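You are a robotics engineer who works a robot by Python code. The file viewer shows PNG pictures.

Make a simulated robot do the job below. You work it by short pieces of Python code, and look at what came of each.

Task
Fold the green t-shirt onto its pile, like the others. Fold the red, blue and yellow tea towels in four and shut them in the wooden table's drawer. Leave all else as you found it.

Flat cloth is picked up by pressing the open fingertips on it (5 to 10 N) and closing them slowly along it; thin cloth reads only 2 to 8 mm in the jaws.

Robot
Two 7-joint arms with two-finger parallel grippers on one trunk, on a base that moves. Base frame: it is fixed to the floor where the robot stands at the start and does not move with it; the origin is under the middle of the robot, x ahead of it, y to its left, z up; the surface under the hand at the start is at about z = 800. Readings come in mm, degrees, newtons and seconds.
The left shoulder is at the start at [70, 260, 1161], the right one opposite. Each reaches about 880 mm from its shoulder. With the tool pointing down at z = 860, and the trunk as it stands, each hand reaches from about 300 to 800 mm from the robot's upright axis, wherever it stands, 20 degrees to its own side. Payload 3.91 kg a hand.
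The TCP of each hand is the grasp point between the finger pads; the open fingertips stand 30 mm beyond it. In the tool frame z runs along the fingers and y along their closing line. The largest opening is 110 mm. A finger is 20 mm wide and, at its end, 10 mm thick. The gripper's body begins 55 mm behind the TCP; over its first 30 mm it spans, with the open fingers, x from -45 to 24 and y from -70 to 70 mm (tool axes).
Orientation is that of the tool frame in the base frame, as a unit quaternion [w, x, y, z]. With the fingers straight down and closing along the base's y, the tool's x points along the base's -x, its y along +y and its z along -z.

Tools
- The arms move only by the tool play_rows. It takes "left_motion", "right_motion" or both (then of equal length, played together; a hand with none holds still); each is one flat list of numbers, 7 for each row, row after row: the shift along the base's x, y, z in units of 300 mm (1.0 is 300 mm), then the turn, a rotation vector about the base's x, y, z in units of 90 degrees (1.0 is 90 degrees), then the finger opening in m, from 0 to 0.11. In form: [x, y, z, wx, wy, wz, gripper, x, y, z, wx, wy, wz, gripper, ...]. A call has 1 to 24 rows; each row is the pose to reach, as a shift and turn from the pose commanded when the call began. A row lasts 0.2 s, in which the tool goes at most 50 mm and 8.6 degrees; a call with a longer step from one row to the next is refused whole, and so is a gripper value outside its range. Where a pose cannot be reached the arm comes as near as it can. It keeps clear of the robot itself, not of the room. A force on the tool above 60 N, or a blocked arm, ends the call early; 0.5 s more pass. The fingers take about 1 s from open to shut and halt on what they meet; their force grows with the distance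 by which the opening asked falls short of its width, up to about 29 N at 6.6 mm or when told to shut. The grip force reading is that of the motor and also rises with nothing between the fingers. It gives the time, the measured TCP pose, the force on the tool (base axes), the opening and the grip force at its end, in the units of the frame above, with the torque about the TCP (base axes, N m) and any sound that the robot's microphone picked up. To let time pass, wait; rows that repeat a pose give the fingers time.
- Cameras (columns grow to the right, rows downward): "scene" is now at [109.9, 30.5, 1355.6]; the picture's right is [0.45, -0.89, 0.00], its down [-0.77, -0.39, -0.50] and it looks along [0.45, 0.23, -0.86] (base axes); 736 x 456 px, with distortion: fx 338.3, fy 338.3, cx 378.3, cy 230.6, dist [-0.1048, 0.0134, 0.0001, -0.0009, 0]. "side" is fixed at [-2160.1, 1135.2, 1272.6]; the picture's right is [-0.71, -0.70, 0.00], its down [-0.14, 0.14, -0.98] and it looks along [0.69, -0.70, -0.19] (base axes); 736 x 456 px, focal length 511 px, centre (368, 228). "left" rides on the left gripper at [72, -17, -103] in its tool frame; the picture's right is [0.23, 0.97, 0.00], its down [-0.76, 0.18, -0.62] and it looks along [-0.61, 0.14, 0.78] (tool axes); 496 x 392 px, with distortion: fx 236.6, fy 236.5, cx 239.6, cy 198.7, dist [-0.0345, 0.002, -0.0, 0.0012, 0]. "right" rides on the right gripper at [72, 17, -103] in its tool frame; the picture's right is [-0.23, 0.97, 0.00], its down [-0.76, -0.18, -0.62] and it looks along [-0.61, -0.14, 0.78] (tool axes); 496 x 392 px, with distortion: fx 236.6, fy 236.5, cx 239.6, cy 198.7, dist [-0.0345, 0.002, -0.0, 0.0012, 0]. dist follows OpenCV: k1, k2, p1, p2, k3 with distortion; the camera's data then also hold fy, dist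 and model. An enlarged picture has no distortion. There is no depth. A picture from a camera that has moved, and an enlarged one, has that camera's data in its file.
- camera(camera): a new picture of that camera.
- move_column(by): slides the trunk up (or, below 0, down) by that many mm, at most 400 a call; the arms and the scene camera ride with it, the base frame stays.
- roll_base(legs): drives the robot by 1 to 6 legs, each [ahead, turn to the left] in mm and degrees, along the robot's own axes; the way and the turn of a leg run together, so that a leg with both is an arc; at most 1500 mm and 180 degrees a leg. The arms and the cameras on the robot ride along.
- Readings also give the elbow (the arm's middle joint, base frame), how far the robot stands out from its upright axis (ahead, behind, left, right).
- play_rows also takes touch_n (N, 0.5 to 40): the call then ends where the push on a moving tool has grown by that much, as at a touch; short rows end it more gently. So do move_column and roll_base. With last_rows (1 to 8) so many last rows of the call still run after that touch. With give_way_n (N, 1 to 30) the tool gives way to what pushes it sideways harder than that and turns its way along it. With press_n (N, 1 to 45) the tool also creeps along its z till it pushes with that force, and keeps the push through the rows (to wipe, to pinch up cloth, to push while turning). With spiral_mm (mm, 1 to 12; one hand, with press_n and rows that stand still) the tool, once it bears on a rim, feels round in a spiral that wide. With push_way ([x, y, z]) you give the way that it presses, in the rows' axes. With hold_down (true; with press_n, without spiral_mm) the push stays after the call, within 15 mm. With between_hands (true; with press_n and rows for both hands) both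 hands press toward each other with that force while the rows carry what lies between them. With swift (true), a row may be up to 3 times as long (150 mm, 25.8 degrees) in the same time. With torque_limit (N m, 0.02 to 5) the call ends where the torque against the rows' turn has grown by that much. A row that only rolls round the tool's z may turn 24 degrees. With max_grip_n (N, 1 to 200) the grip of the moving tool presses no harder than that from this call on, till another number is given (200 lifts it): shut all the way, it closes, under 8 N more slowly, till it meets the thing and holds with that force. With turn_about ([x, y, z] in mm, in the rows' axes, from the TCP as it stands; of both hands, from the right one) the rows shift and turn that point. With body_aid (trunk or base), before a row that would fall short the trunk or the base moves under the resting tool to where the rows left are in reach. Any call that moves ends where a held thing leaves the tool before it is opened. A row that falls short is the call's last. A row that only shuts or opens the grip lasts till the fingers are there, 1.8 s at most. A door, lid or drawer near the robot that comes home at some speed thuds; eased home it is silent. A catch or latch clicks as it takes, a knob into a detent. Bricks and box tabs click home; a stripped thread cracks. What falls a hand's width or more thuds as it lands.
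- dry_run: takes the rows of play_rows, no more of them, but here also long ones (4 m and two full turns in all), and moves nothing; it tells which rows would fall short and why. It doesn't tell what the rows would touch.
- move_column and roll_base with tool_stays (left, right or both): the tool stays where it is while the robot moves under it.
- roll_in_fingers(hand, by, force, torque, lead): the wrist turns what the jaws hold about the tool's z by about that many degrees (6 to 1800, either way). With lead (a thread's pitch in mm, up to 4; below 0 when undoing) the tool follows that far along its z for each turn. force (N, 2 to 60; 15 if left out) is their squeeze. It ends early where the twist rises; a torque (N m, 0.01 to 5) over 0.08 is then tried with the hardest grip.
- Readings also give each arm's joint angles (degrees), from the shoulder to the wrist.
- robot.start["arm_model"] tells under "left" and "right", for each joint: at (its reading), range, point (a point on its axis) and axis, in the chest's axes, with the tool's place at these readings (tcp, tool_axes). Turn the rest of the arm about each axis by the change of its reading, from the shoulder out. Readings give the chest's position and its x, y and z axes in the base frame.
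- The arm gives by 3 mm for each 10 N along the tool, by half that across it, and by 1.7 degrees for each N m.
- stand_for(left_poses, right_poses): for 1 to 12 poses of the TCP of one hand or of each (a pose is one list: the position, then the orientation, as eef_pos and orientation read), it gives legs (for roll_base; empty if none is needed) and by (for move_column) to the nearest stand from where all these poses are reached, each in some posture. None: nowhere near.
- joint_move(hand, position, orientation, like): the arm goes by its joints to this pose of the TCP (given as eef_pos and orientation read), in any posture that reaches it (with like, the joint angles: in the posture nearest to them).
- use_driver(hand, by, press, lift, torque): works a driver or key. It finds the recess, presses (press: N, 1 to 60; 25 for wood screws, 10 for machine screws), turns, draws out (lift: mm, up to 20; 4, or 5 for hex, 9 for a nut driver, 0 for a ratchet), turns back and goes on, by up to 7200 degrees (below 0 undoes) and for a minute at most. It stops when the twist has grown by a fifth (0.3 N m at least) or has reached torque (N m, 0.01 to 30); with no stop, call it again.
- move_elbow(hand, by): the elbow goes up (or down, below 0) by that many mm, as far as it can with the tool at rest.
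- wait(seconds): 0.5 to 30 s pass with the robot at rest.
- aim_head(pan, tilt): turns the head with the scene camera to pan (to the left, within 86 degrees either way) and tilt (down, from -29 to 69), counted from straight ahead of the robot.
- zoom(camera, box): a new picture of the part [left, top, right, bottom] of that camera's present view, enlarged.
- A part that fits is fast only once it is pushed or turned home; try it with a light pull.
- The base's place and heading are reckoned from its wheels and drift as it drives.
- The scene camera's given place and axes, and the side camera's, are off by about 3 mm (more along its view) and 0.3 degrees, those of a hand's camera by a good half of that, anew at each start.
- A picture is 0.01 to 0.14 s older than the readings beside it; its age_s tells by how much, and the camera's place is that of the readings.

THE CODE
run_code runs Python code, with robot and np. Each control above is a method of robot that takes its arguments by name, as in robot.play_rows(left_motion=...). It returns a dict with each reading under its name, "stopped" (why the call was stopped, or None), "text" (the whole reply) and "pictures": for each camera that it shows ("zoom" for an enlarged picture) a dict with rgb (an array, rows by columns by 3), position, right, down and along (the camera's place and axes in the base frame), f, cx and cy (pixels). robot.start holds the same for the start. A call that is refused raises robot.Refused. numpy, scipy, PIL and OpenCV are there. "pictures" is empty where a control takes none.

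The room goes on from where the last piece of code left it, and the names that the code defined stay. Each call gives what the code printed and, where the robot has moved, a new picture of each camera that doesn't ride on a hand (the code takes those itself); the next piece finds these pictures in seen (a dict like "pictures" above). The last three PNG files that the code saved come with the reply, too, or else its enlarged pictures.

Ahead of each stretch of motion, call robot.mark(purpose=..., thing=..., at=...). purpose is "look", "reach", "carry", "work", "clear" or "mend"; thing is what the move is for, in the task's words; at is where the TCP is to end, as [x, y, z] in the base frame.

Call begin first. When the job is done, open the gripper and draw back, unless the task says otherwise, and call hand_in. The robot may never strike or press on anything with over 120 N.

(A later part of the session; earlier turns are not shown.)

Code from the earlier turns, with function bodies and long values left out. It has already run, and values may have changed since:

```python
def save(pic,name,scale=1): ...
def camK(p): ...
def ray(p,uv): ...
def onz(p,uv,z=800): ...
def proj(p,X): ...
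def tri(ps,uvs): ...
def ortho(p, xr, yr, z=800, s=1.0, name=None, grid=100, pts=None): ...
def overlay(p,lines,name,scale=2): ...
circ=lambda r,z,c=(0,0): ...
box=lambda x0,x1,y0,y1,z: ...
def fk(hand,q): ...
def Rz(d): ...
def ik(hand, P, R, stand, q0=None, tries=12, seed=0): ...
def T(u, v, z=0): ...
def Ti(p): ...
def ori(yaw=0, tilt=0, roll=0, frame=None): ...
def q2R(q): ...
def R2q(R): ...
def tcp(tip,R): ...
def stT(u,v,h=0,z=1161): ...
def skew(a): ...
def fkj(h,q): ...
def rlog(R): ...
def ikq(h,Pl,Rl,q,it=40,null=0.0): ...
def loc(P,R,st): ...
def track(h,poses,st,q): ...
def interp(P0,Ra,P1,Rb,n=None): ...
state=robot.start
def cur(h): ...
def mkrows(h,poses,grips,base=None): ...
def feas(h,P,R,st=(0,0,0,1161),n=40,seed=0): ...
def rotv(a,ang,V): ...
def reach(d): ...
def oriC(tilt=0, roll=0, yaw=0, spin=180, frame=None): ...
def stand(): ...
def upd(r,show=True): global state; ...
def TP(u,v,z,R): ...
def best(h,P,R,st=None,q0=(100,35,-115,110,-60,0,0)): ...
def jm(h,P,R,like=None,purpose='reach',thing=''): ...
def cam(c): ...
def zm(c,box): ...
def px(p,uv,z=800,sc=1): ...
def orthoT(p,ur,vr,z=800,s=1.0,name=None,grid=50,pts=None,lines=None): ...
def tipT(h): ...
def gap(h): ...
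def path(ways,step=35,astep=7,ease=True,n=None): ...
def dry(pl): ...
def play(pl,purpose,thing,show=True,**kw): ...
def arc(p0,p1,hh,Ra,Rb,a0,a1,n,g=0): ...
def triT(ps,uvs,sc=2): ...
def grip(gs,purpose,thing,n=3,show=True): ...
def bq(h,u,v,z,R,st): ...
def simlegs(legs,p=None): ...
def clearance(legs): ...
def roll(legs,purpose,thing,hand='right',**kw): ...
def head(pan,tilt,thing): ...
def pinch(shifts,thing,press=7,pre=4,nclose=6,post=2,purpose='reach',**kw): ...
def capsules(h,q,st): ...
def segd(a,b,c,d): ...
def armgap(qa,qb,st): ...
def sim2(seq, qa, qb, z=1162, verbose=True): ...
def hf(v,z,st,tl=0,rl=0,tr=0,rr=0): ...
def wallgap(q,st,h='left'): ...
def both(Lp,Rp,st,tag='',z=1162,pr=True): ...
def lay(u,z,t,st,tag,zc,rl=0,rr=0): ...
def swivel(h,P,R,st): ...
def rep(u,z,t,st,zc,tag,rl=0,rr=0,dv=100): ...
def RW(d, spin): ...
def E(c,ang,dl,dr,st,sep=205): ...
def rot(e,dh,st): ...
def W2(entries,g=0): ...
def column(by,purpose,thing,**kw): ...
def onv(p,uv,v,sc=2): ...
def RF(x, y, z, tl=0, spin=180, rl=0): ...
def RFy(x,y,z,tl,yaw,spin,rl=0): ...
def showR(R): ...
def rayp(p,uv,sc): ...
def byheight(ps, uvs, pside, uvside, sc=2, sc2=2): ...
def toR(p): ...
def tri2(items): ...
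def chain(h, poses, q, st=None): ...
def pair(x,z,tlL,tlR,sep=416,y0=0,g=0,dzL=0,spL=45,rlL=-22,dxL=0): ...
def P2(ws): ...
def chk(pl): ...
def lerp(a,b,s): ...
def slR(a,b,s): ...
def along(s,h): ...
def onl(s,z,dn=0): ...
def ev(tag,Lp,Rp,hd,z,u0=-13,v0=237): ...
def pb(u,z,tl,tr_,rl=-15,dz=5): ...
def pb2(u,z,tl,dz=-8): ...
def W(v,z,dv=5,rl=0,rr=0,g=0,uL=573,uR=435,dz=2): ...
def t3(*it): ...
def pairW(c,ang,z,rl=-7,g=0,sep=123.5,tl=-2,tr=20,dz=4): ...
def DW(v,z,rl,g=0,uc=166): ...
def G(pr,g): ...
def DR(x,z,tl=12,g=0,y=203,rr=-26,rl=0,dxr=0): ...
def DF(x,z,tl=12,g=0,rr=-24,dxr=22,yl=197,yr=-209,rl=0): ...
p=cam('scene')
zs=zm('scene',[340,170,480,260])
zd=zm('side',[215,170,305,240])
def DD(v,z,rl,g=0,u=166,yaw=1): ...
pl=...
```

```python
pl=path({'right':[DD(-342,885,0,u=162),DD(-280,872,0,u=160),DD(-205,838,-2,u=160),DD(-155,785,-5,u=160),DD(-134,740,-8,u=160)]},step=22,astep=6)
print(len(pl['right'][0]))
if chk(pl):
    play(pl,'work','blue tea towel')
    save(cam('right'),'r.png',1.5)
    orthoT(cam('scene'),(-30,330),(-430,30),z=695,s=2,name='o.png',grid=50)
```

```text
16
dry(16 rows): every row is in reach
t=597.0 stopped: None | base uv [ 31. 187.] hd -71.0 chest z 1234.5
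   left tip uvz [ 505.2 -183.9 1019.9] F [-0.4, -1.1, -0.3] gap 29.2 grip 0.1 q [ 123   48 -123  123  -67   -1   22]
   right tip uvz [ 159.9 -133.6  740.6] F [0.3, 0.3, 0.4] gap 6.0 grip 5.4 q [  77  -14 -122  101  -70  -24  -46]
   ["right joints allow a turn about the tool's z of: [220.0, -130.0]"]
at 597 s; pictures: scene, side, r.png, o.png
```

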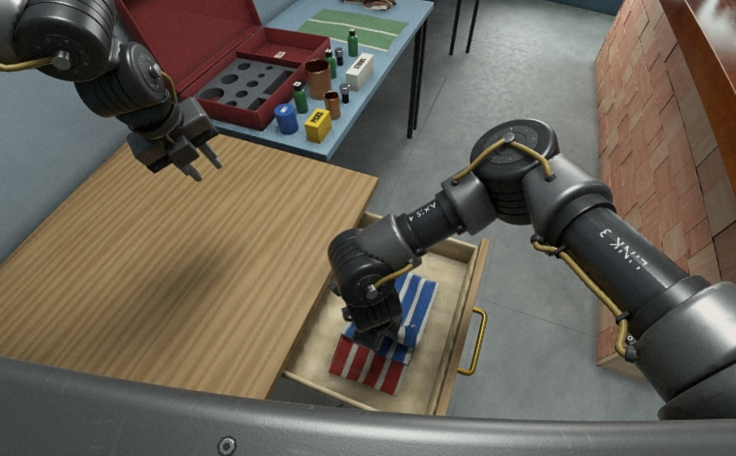

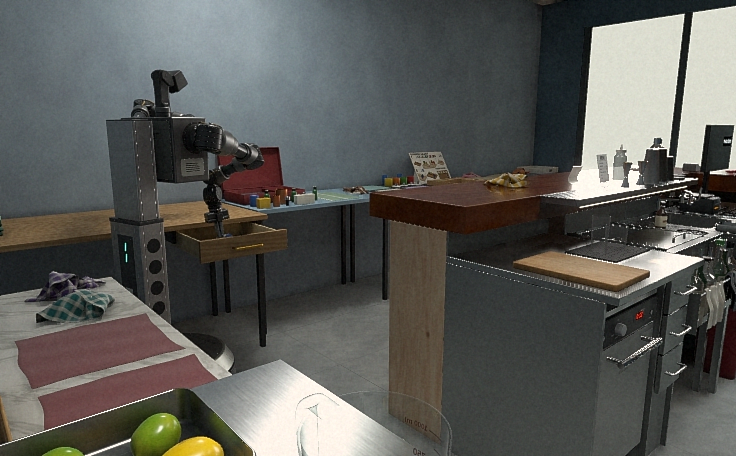

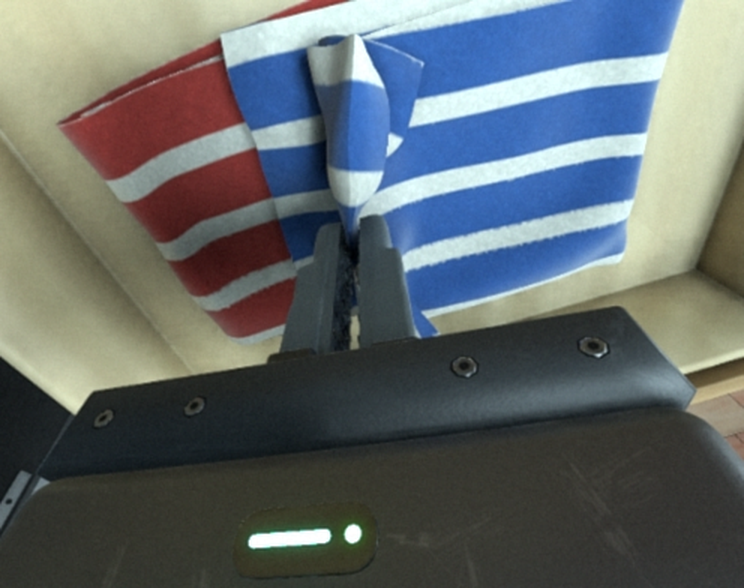

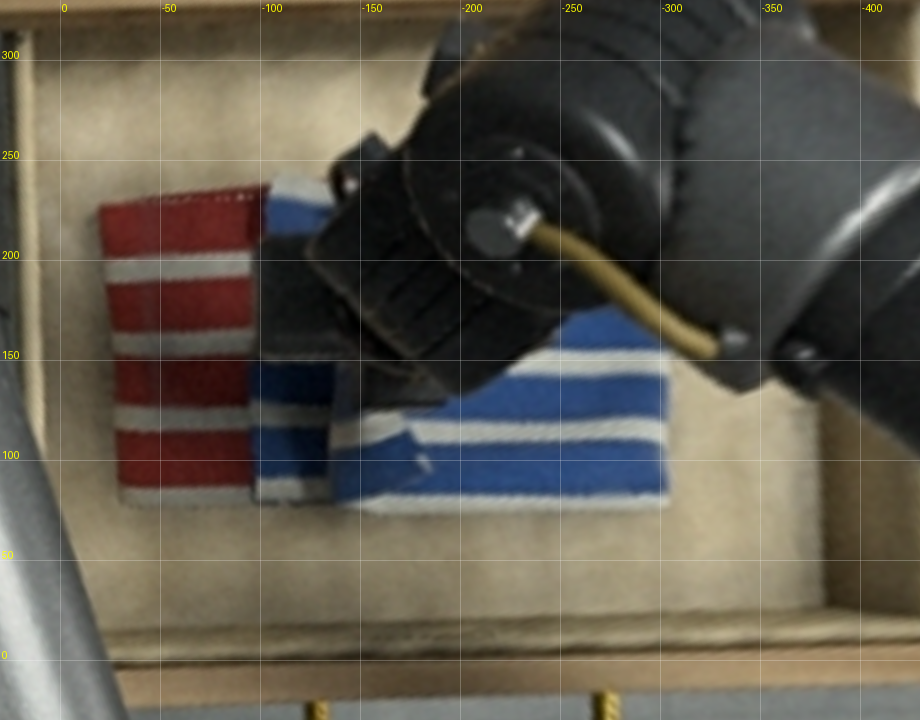

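```python
pl=path({'right':[DD(-200,815,-2,u=160),DD(-300,866,0,u=160),DD(-361,866,0,u=160)]},step=26,astep=6)
pl2=None
if chk(pl):
    play(pl,'mend','blue tea towel',show=False)
    pl=path({'right':[DD(-297,853,0,u=160),DD(-222,820,-2,u=160),DD(-172,772,-5,u=160),DD(-148,735,-8,u=160)]},step=22,astep=6)
    play(pl,'work','blue tea towel')
    save(cam('right'),'r.png',1.5)
    orthoT(cam('scene'),(-30,330),(-430,30),z=695,s=2,name='o.png',grid=50)
```

```text
dry(13 rows): every row is in reach
t=603.4 stopped: None | base uv [ 31. 187.] hd -71.0 chest z 1234.5
   left tip uvz [ 505.4 -184.  1019.8] F [-0.8, -1.0, -0.4] gap 29.2 grip 0.0 q [ 123   48 -123  123  -67   -1   22]
   right tip uvz [ 160.7 -148.2  735.1] F [0.2, 0.3, 0.2] gap 6.0 grip 5.1 q [  76  -12 -121   99  -69  -23  -50]
   ["right joints allow a turn about the tool's z of: [220.0, -130.0]"]
at 603 s; pictures: scene, side, r.png, o.png
```

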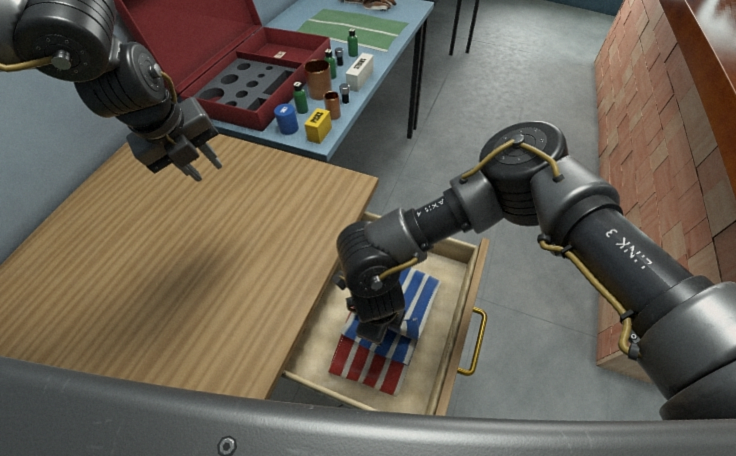

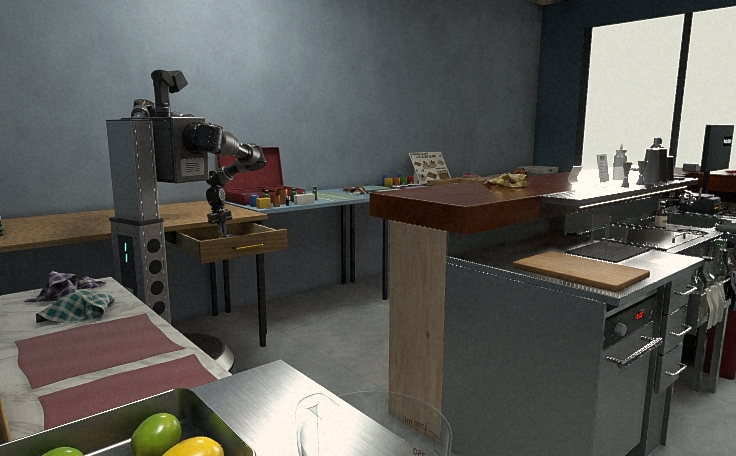

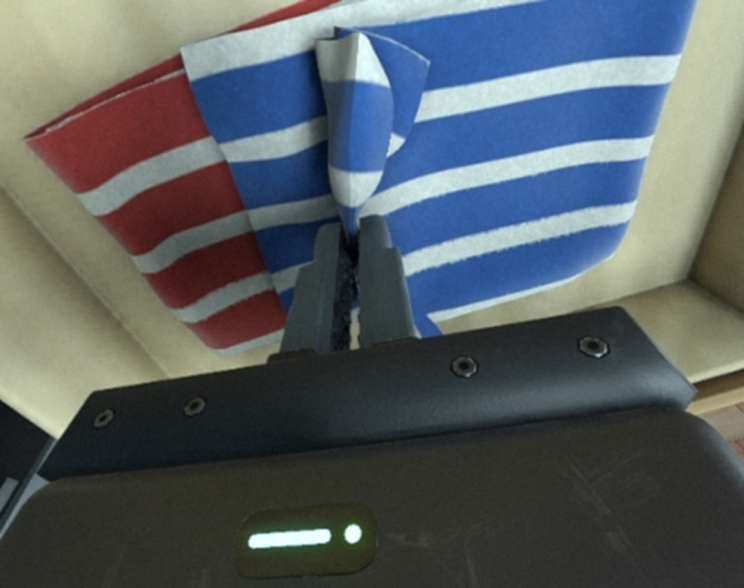

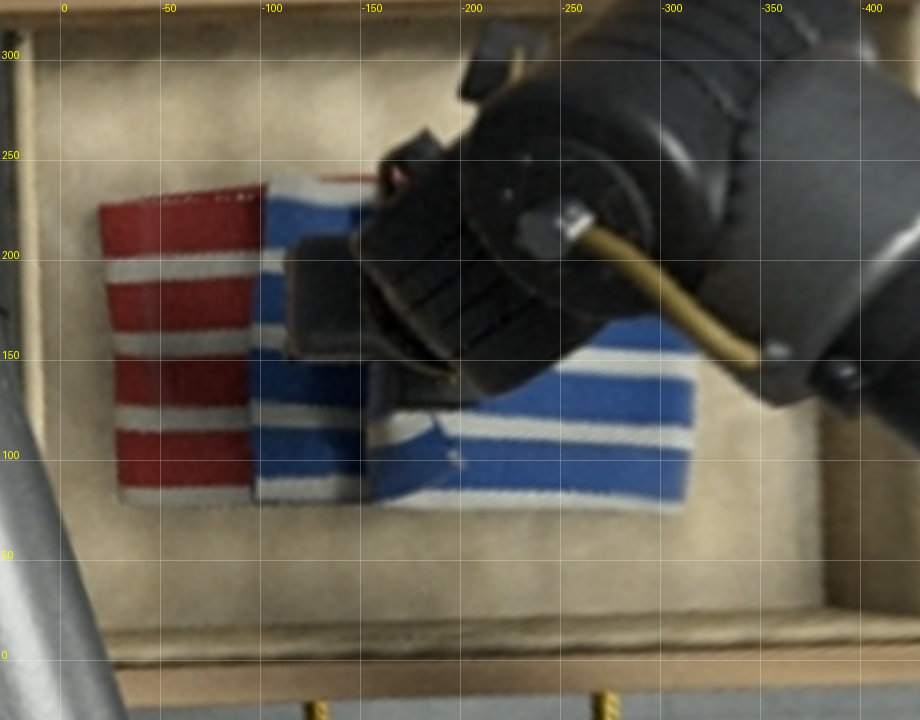

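```python
pl=path({'right':[DD(-132,717,-16,u=160),DD(-126,711,-20,u=160),DD(-118,709,-20,26,u=160),DD(-100,707,-20,26,u=160),DD(-72,709,-20,26,u=160),DD(-66,750,-14,26,u=160),((110,-170,900),oriC(10,0,0,160),30)]},step=14,astep=6)
print(len(pl['right'][0]))
if chk(pl):
    play(pl,'clear','blue tea towel')
    save(cam('right'),'r.png',1.5)
    save(zm('scene',[300,240,480,410]),'z1.png',1.3)
```

```text
26
dry(26 rows): right hand would fall short: row 5, 6, 7, 8, 9, 10, 11 (row 5: the arm would meet the robot's body; short by 8.0 mm and 0.0 degrees; another posture of the arm reaches the last pose; with body_aid the robot looks for a place from which the rows are in reach)
at 603 s; pictures: scene, side
```

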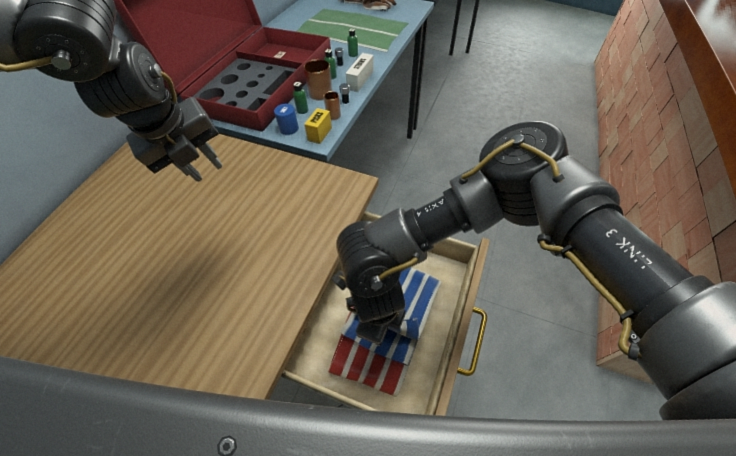

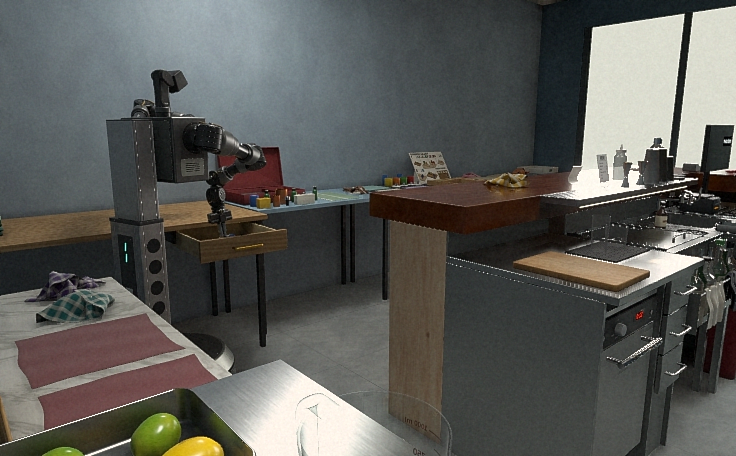

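```python
pl=path({'right':[DD(-132,717,-10,u=160),DD(-126,711,-10,u=160),DD(-118,709,-8,26,u=160),DD(-100,707,-5,26,u=160),DD(-74,709,0,26,u=160),DD(-72,750,2,26,u=160),((90,-200,890),oriC(10,0,0,160),30)]},step=16,astep=6)
print(len(pl['right'][0]))
if chk(pl):
    play(pl,'clear','blue tea towel')
    save(cam('right'),'r.png',1.5)
    save(zm('scene',[300,240,480,410]),'z1.png',1.3)
```

```text
23
dry(23 rows): every row is in reach
t=609.0 stopped: None | base uv [ 31. 187.] hd -71.0 chest z 1233.8
   left tip uvz [ 505.2 -184.  1019.8] F [-0.8, -1.2, 0.0] gap 29.2 grip 0.1 q [ 123   48 -123  123  -67   -1   22]
   right tip uvz [  89.2 -199.6  889. ] F [0.1, 0.6, 0.5] gap 28.8 grip 0.0 q [  94   14 -108  128  -66  -14  -31]
   ["right joints allow a turn about the tool's z of: [200.0, -140.0]"]
at 609 s; pictures: scene, side, r.png, z1.png
```

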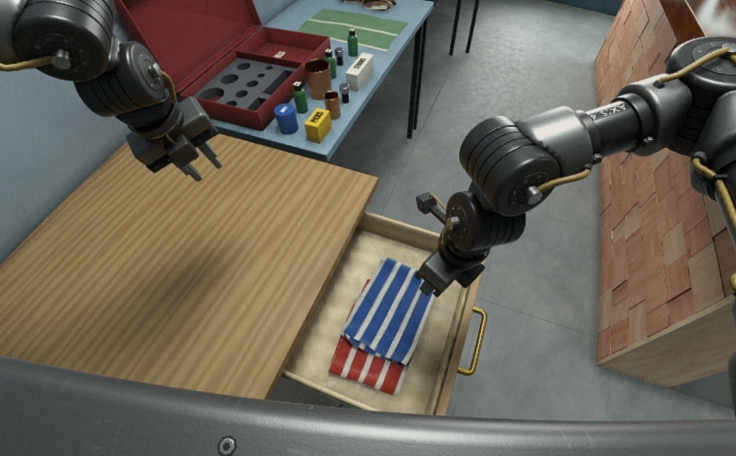

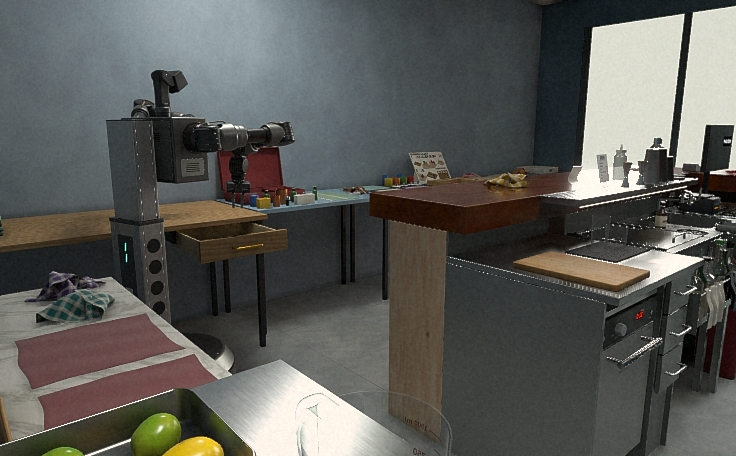

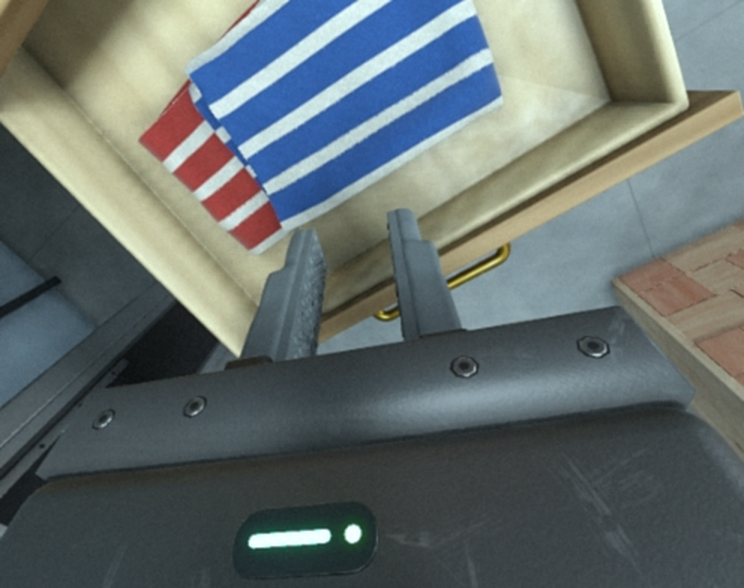

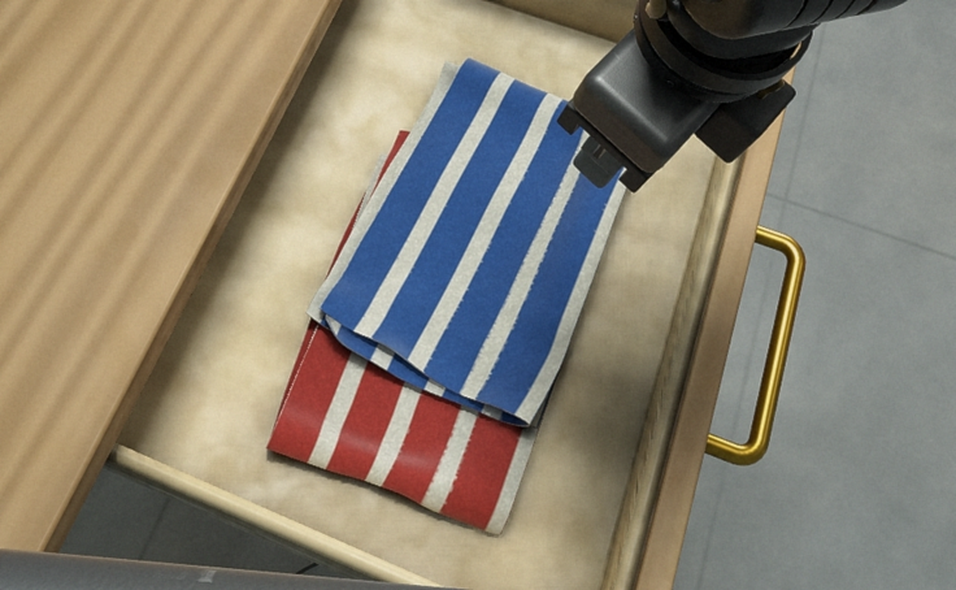

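```python
zd=zm('side',[465,160,545,200]); save(zd,'z2.png',1.3)
sd=cam('side')
for z in (1090,1100,1110,1120):
    q=px(sd,[(505,184)],z)[0]; print(z,q.round(),toR(q).round())
print('bar corner top',[px(sd,[(370,192)],z)[0].round() for z in (1090,1100,1110)])
```

```text
1090 [-1266.  -498.  1090.] [  227. -1449.  1090.]
1100 [-1320.  -420.  1100.] [  136. -1475.  1100.]
1110 [-1375.  -342.  1110.] [   44. -1502.  1110.]
1120 [-1429.  -264.  1120.] [  -47. -1528.  1120.]
bar corner top [array([-1142.,   -21.,  1090.]), array([-1203.,    30.,  1100.]), array([-1264.,    82.,  1110.])]
at 609 s; pictures: z2.png
```

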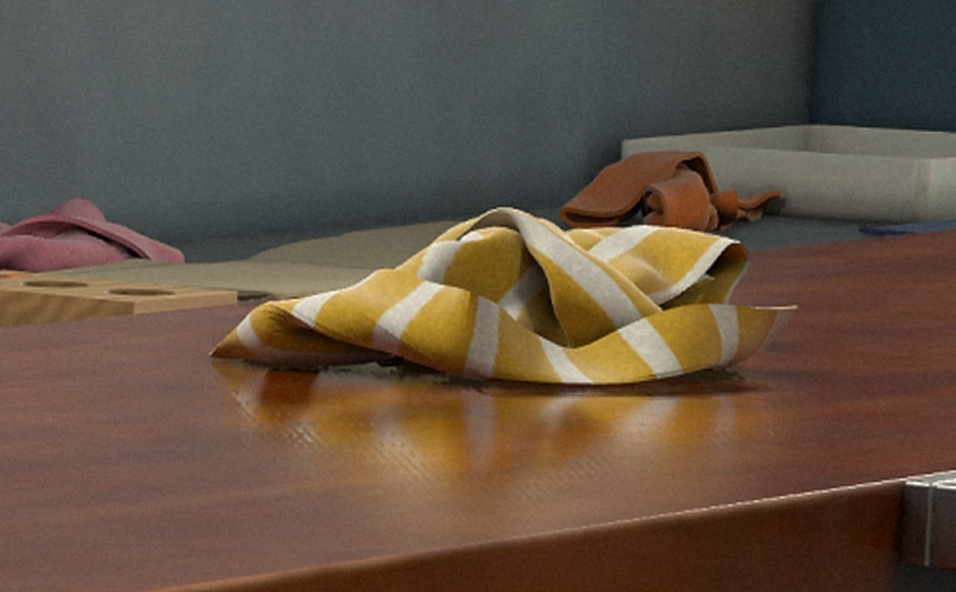

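```python
head(-42,24,'yellow tea towel')
p=cam('scene'); save(p,'s.png',2)
```

```text
at 611 s; pictures: scene, side, s.png
```

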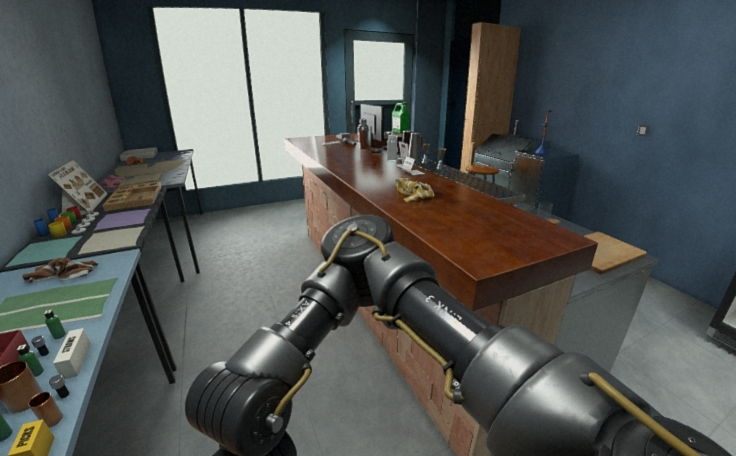

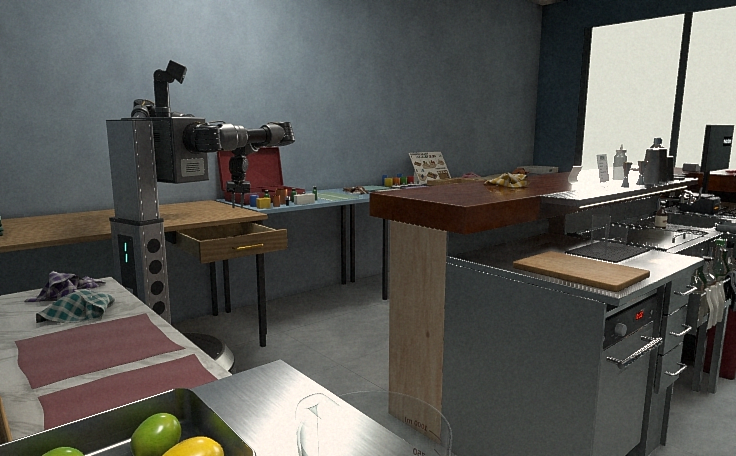

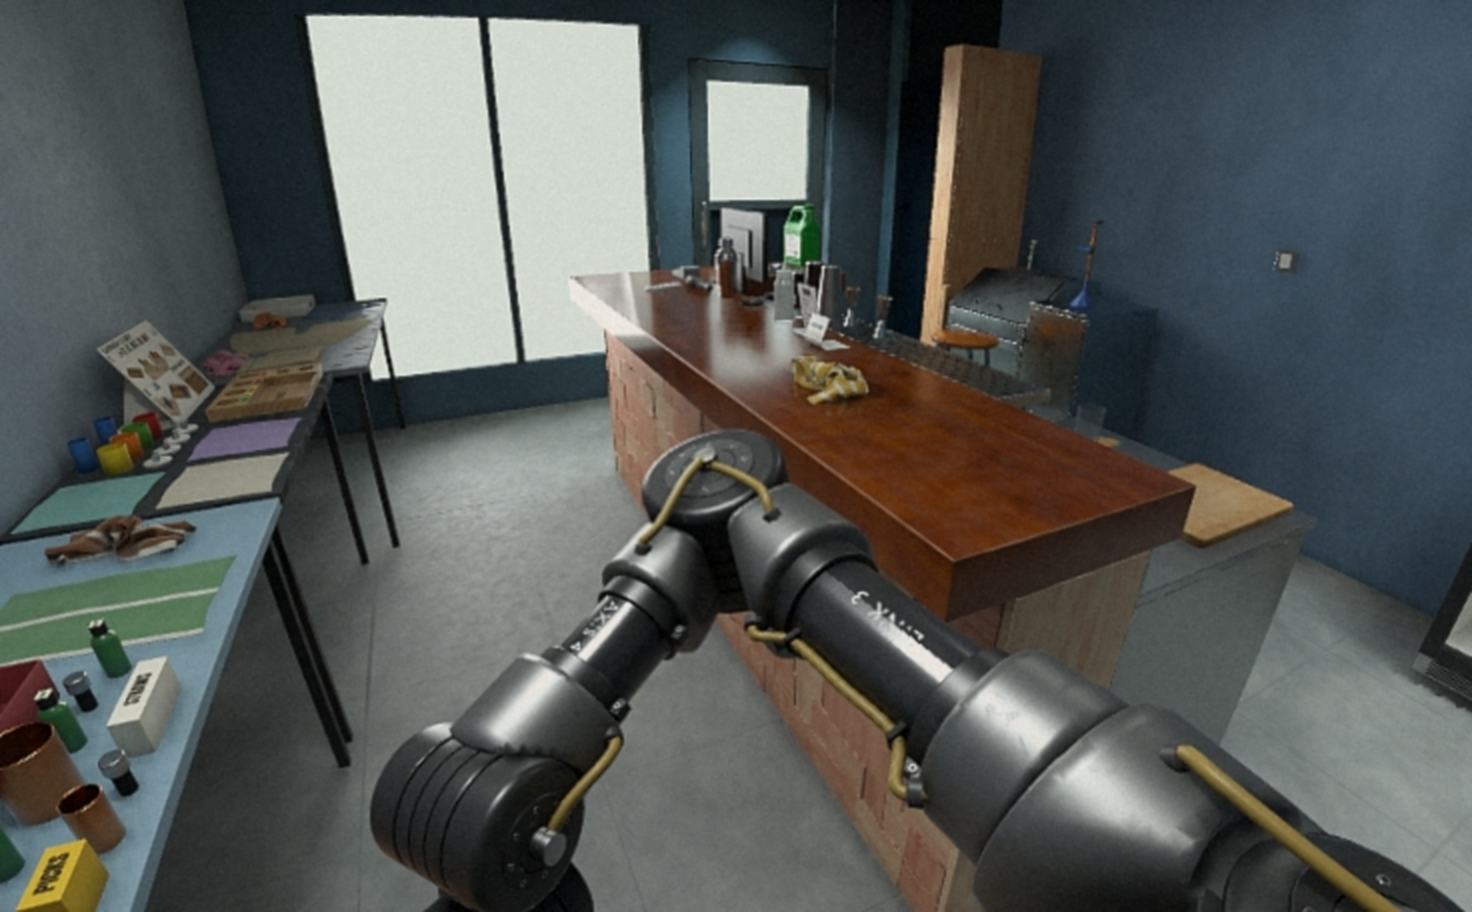

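```python
sd=cam('side')
zb=zm('side',[360,175,560,245]); save(zb,'z2.png',1.3)
zs=zm('scene',[380,160,450,215]); save(zs,'z1.png',1.3)
print('bar near-left top corner',tri2([(p,(955,562),2),(sd,(370,192),1)]))
print('bar near-right top corner',tri2([(p,(1194,486),2),(sd,(464,207),1)]))
```

```text
bar near-left top corner (array([-531.4, -541. ,  992.4]), [2.9, 2.9])
bar near-right top corner (array([-1056.2,  -555.2,   990.4]), [8.0, 8.0])
at 611 s; pictures: z2.png, z1.png
```

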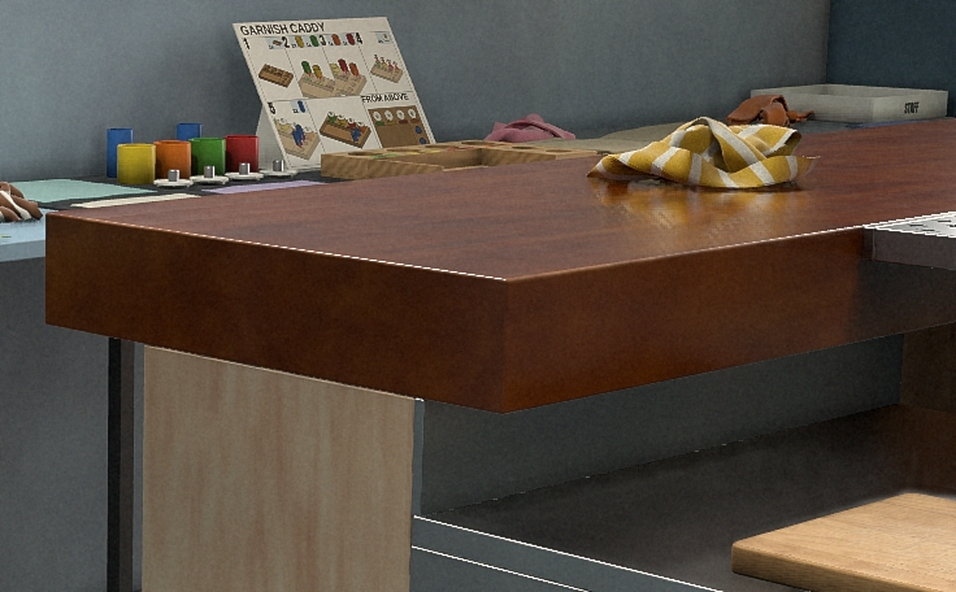

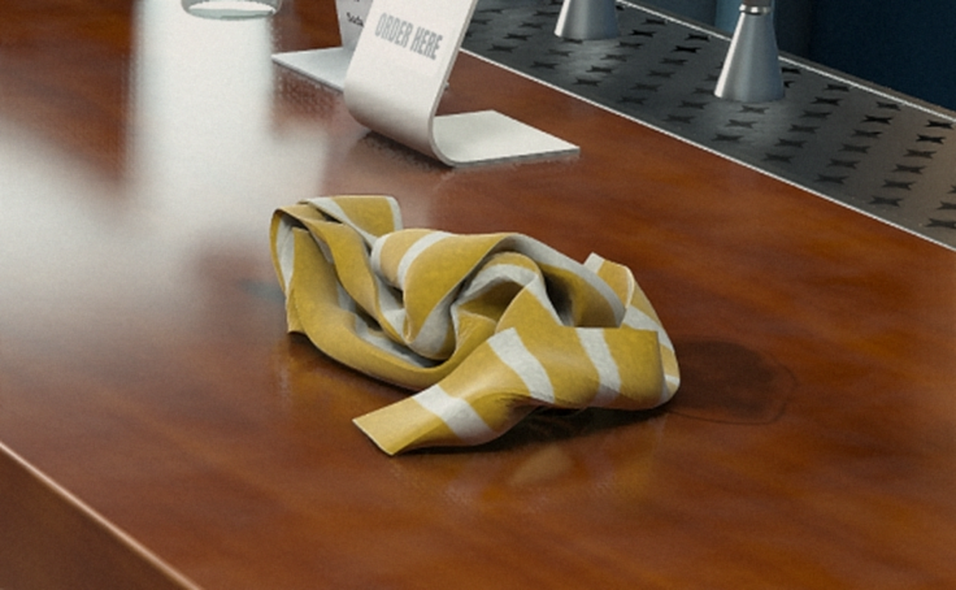

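```python
zd=zm('side',[465,160,545,200])
print('tip',tri2([(zs,(392,455),1.3),(zd,(212,355),1.3)]),tri2([(zs,(353,420),1.3),(zd,(212,355),1.3)]))
print('white corner',tri2([(zs,(592,253),1.3),(zd,(796,306),1.3)]))
print('top',tri2([(zs,(520,235),1.3),(zd,(500,208),1.3)]))
print('on plane',px(zs,[(353,420),(392,455),(470,445),(680,395),(290,333)],993,1.3).round())
print('bar edge',px(p,[(955,562),(800,440),(700,370),(572,280)],991,2).round())
print('bar foot',px(p,[(900,905),(720,625),(612,470)],0,2).round())
print('blue table corner',px(p,[(280,500),(130,905)],800,2).round())
r_=robot.wait(seconds=0.5) if False else None
print([l for l in state['text'].split('\n') if 'stands out' in l or 'ahead' in l][:3] if isinstance(state,dict) and 'text' in state else type(state))
print([k for k in state.keys()] if isinstance(state,dict) else '')
```

```text
tip (array([ -656.8, -1183.4,   989.6]), [3.1, 3.1]) (array([ -646.6, -1200. ,   993.9]), [9.8, 9.8])
white corner (array([ -839. , -1334. ,  1014.9]), [3.3, 3.3])
top (array([ -750.6, -1249.3,  1054.8]), [3.6, 3.6])
on plane [[ -662. -1230.   993.]
 [ -657. -1183.   993.]
 [ -692. -1182.   993.]
 [ -808. -1204.   993.]
 [ -692. -1351.   993.]]
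bar edge [[ -536.  -547.   991.]
 [ -538. -1019.   991.]
 [ -516. -1547.   991.]
 [ -452. -3213.   991.]]
bar foot [[ -638.  -651.     0.]
 [ -627. -1762.     0.]
 [ -558. -3207.     0.]]
blue table corner [[  501. -1584.   800.]
 [  473.  -551.   800.]]
['stands out: [530.0, 280.0, 600.0, 400.0]']
['stopped', 'text', 'clock', 'left_eef_pos', 'left_orientation', 'left_wrist_force', 'left_ft_torque', 'left_finger_gap', 'left_grasp_force', 'left_joint angles', 'left_elbow', 'right_eef_pos', 'right_orientation', 'right_wrist_force', 'right_ft_torque', 'right_finger_gap', 'right_grasp_force', 'right_joint angles', 'right_elbow', 'trunk travel left (down, up)', 'robot x, y, heading', 'stands out', 'chest position', 'chest axes', 'head pan, tilt', 'pictures']
at 611 s; pictures: 882_zoom.png
```

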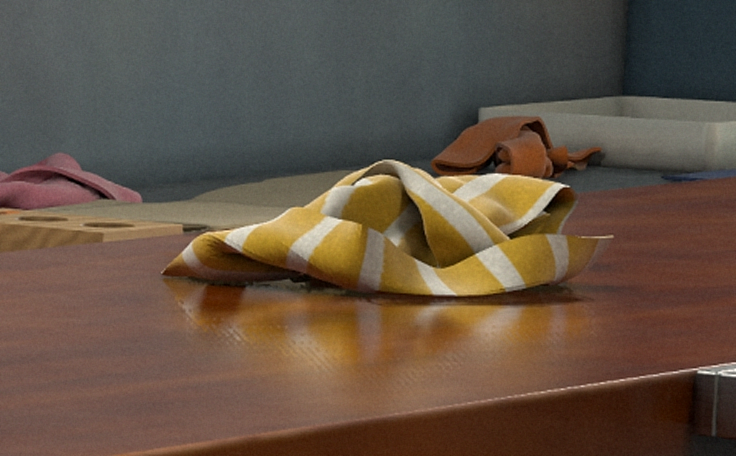

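```python
def sim(legs,s=(31,187,-71)):
    u,v,h=s; out=[(u,v,h)]
    for d,t in legs:
        n=30
        for i in range(n):
            hm=np.radians(h+t/n/2); u+=d/n*np.cos(hm); v+=d/n*np.sin(hm); h+=t/n; out.append((u,v,h))
    return np.array(out)
def rd(pt,r): 
    return np.hypot(max(r[0]-pt[0],0,pt[0]-r[1]),max(r[2]-pt[1],0,pt[1]-r[3]))
OBS={'drawer':(-15,300,-435,40),'handle':(-58,0,-285,-120),'table':(283,950,-475,1100),'bartop':(-1060,-525,-3200,-538)}
def report(legs,s):
    tr=sim(legs,s); col=[(x,y) for x in (-170,-110,-50) for y in (-108,0,108)]
    m={k:1e9 for k in OBS}; mb=1e9
    for u,v,h in tr:
        c,s_=np.cos(np.radians(h)),np.sin(np.radians(h))
        for x,y in col:
            pt=(u+c*x-s_*y,v+s_*x+c*y)
            for k in OBS: m[k]=min(m[k],rd(pt,OBS[k]))
        mb=min(mb,rd((u,v),(-1200,-640,-3200,-548))-280)
    print('end',tr[-1].round(),'column',{k:round(x) for k,x in m.items()},'base-bar',round(mb))
    return tr
for legs in ([[60,-85],[130,0],[300,66],[480,0],[100,-22]],[[40,-90],[130,0],[280,71],[500,0],[100,-22]],[[60,-85],[120,0],[300,68],[580,-14]]):
    report(legs,(31,187,-71))
print(state['right_elbow'],state['left_elbow'],state['trunk travel left (down, up)'])
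```

```text
end [-283. -731. -112.] column {'drawer': 0, 'handle': 96, 'table': 65, 'bartop': 153} base-bar 77
end [-279. -699. -112.] column {'drawer': 0, 'handle': 94, 'table': 60, 'bartop': 157} base-bar 81
end [-301. -728. -102.] column {'drawer': 0, 'handle': 77, 'table': 65, 'bartop': 129} base-bar 59
[-166.0, -326.0, 1249.0] [629.0, 3.0, 1368.0] [-744.0, 196.0]
at 611 s; pictures: none, as the robot has not moved
```

```python
from scipy.optimize import minimize
col=np.array([(x,y) for x in (-170,-110,-50) for y in (-108,0,108)],float)
def clr(tr):
    h=np.radians(tr[:,2])[:,None]; U=tr[:,0:1]+np.cos(h)*col[:,0]-np.sin(h)*col[:,1]; V=tr[:,1:2]+np.sin(h)*col[:,0]+np.cos(h)*col[:,1]
    o={}
    for k,r in OBS.items():
        o[k]=np.hypot(np.maximum(np.maximum(r[0]-U,U-r[1]),0),np.maximum(np.maximum(r[2]-V,V-r[3]),0)).min()
    r=(-1200,-640,-3200,-548)
    o['base']=np.hypot(np.maximum(np.maximum(r[0]-tr[:,0],tr[:,0]-r[1]),0),np.maximum(np.maximum(r[2]-tr[:,1],tr[:,1]-r[3]),0)).min()-280
    return o
def plan(s,goal,x0,need={'drawer':95,'handle':100,'table':55,'bartop':110,'base':90}):
    def f(x):
        legs=x.reshape(-1,2)*[100,10]; tr=sim(legs,s); o=clr(tr); e=tr[-1]-goal
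        return (e[0]**2+e[1]**2+25*e[2]**2)/20+sum(max(0,need[k]-o[k])**2 for k in need)/4+np.abs(legs[:,0]).sum()/100+np.abs(legs[:,1]).sum()/12
    r=minimize(f,(np.array(x0,float)/[100,10]).ravel(),method='Powell',options={'maxiter':40,'xtol':1e-2,'ftol':1e-3})
    legs=(r.x.reshape(-1,2)*[100,10]).round(); print(legs.tolist(),round(r.fun,1)); report(legs,s); return legs.tolist()
LG=plan((31,187,-71),np.array([-262,-700,-112]),[[0,-105],[170,0],[220,88],[600,0],[100,-22]])
LG2=plan((31,187,-71),np.array([-262,-700,-112]),[[-60,-95],[380,80],[600,0],[100,-24]])
```

```text
[[-67.0, -109.0], [171.0, 1.0], [278.0, 91.0], [715.0, -1.0], [37.0, -23.0]] 165.9
end [-267. -700. -112.] column {'drawer': 85, 'handle': 102, 'table': 34, 'bartop': 155} base-bar 93
[[-76.0, -112.0], [625.0, 98.0], [485.0, 5.0], [62.0, -32.0]] 207.0
end [-257. -700. -112.] column {'drawer': 82, 'handle': 134, 'table': 32, 'bartop': 146} base-bar 90
at 611 s; pictures: none, as the robot has not moved
```

```python
for legs in ([[0,-107],[160,0],[230,88],[680,0],[60,-22]],[[0,-109],[170,0],[200,90],[700,0],[60,-22]],[[0,-109],[150,0],[230,90],[680,0],[60,-22]]):
    report(legs,(31,187,-71))
s2=stT(-262,-700,-112,1234)
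for (tl,yaw,sp) in [(5,-112,180),(20,-112,180),(30,-130,180),(10,-112,270),(10,-112,90)]:
    print((tl,yaw,sp),bq('right',-660,-1195,995,oriC(tl,0,yaw,sp),s2))
```

```text
end [-285. -707. -112.] column {'drawer': 37, 'handle': 107, 'table': 51, 'bartop': 144} base-bar 75
end [-278. -699. -112.] column {'drawer': 39, 'handle': 100, 'table': 51, 'bartop': 151} base-bar 82
end [-277. -698. -112.] column {'drawer': 39, 'handle': 99, 'table': 51, 'bartop': 152} base-bar 83
(5, -112, 180) (np.float64(0.0), [110, 18, -117, 85, -69, 16, -24])
(20, -112, 180) (np.float64(0.0), [109, 24, -113, 101, -67, -5, -14])
(30, -130, 180) (np.float64(0.0), [111, 17, -119, 106, -71, -15, 15])
(10, -112, 270) (np.float64(0.0), [111, 20, -117, 91, -67, 10, -110])
(10, -112, 90) (np.float64(0.0), [109, 21, -114, 90, -69, 8, 69])
at 611 s; pictures: none, as the robot has not moved
```

```python
legs=[[-50,-40],[0,-68],[145,0],[225,89],[725,0],[60,-22]]
report(legs,(31,187,-71))
pl=path(P2([(G(RF(440,270,1110,25,200),46),G(RF(500,-190,1135,22,180),40))]),step=35,astep=7)
if chk(pl):
    play(pl,'reach','yellow tea towel',show=False)
    print(state['stands out'],state['left_elbow'],state['right_elbow'])
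    roll(legs,'reach','yellow tea towel')
    head(-18,42,'yellow tea towel')
    p=cam('scene'); save(p,'s.png',2)
```

```text
end [-267. -695. -112.] column {'drawer': 87, 'handle': 89, 'table': 50, 'bartop': 162} base-bar 93
dry(11 rows): every row is in reach
[540.0, 280.0, 520.0, 480.0] [527.0, 54.0, 1527.0] [-275.0, -231.0, 1470.0]
t=629.2 stopped: None | base uv [-240. -716.] hd -110.0 chest z 1233.7
   left tip uvz [ -139.1 -1216.5  1110.9] F [-1.1, -0.9, -0.1] gap 44.4 grip 0.1 q [ 155   30 -145  144  -44   -2   26]
   right tip uvz [ -590.5 -1114.5  1135.7] F [0.3, 0.2, 0.3] gap 38.0 grip 0.1 q [ 135   28 -113  126  -69    9    6]
   ['cut short: leg 4']
at 630 s; pictures: scene, side, s.png
```

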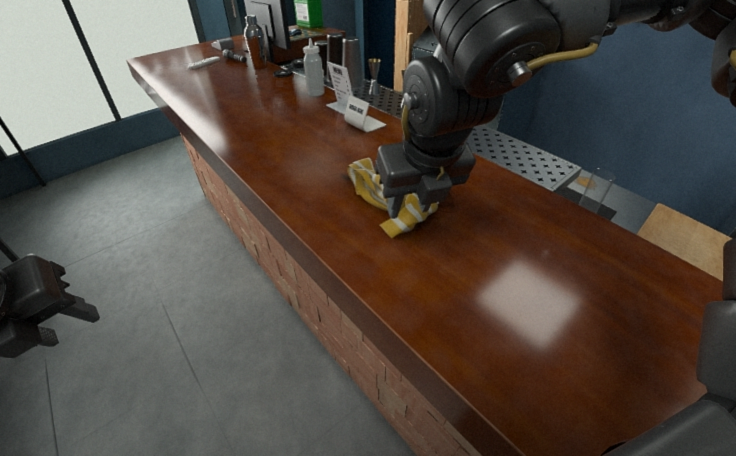

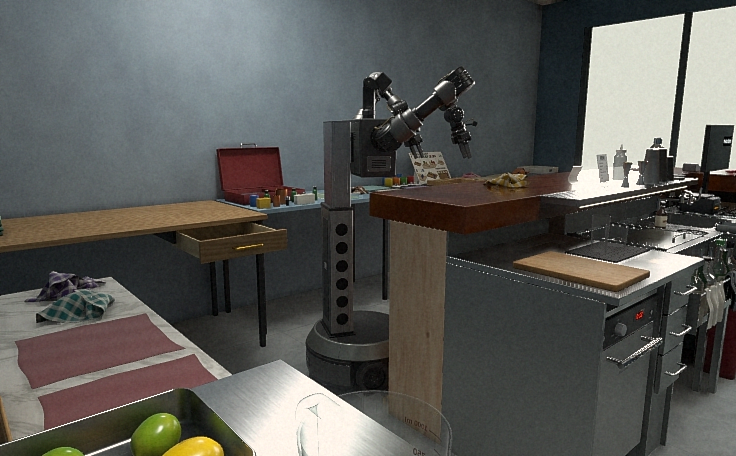

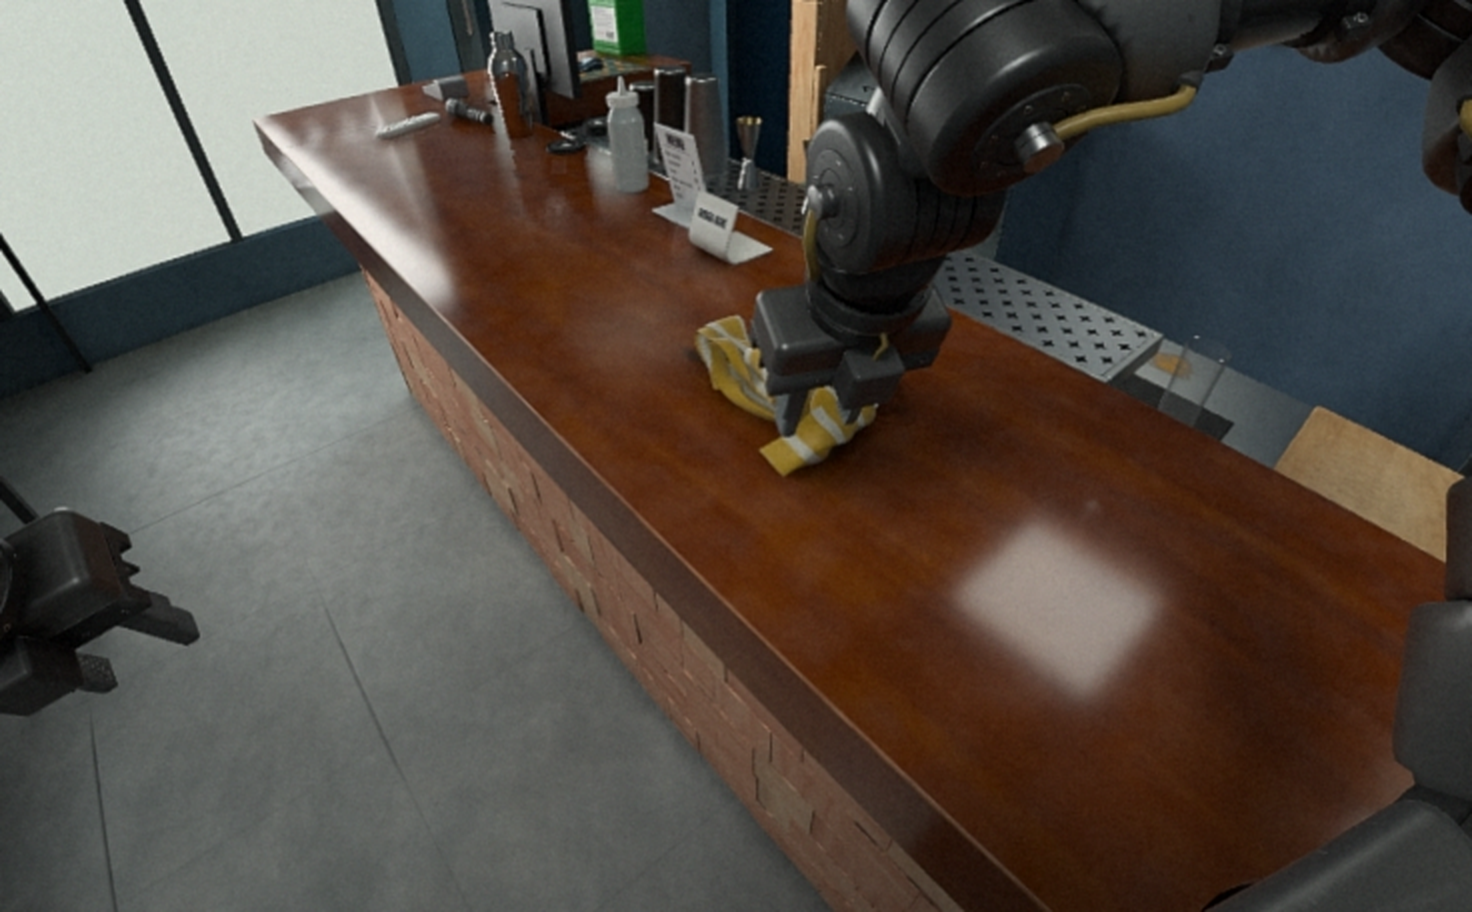

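```python
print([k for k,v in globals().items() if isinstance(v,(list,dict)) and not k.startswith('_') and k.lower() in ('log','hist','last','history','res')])
print(state['text'][:900])
save(zm('side',[150,180,310,280]),'z2.png',1.3)
r=cam('right'); save(r,'r.png',2)
zs=zm('scene',[365,190,450,250]); save(zs,'z1.png',1.3)
```

```text
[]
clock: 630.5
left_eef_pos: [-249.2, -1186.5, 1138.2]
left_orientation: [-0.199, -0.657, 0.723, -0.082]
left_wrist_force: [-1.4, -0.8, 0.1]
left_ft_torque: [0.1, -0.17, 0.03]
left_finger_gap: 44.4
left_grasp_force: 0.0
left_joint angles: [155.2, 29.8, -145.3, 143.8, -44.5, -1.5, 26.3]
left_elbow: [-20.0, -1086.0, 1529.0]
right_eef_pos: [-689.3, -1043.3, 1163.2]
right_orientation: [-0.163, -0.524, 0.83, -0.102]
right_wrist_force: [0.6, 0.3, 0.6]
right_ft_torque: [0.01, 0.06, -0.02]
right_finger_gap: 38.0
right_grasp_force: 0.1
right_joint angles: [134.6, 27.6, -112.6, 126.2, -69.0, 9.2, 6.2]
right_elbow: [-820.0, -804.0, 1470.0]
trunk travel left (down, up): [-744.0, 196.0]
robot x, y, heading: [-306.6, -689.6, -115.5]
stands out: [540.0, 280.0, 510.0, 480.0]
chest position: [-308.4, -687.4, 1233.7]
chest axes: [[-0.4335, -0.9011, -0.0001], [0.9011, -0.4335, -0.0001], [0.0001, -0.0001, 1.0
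at 630 s; pictures: z2.png, r.png, z1.png
```

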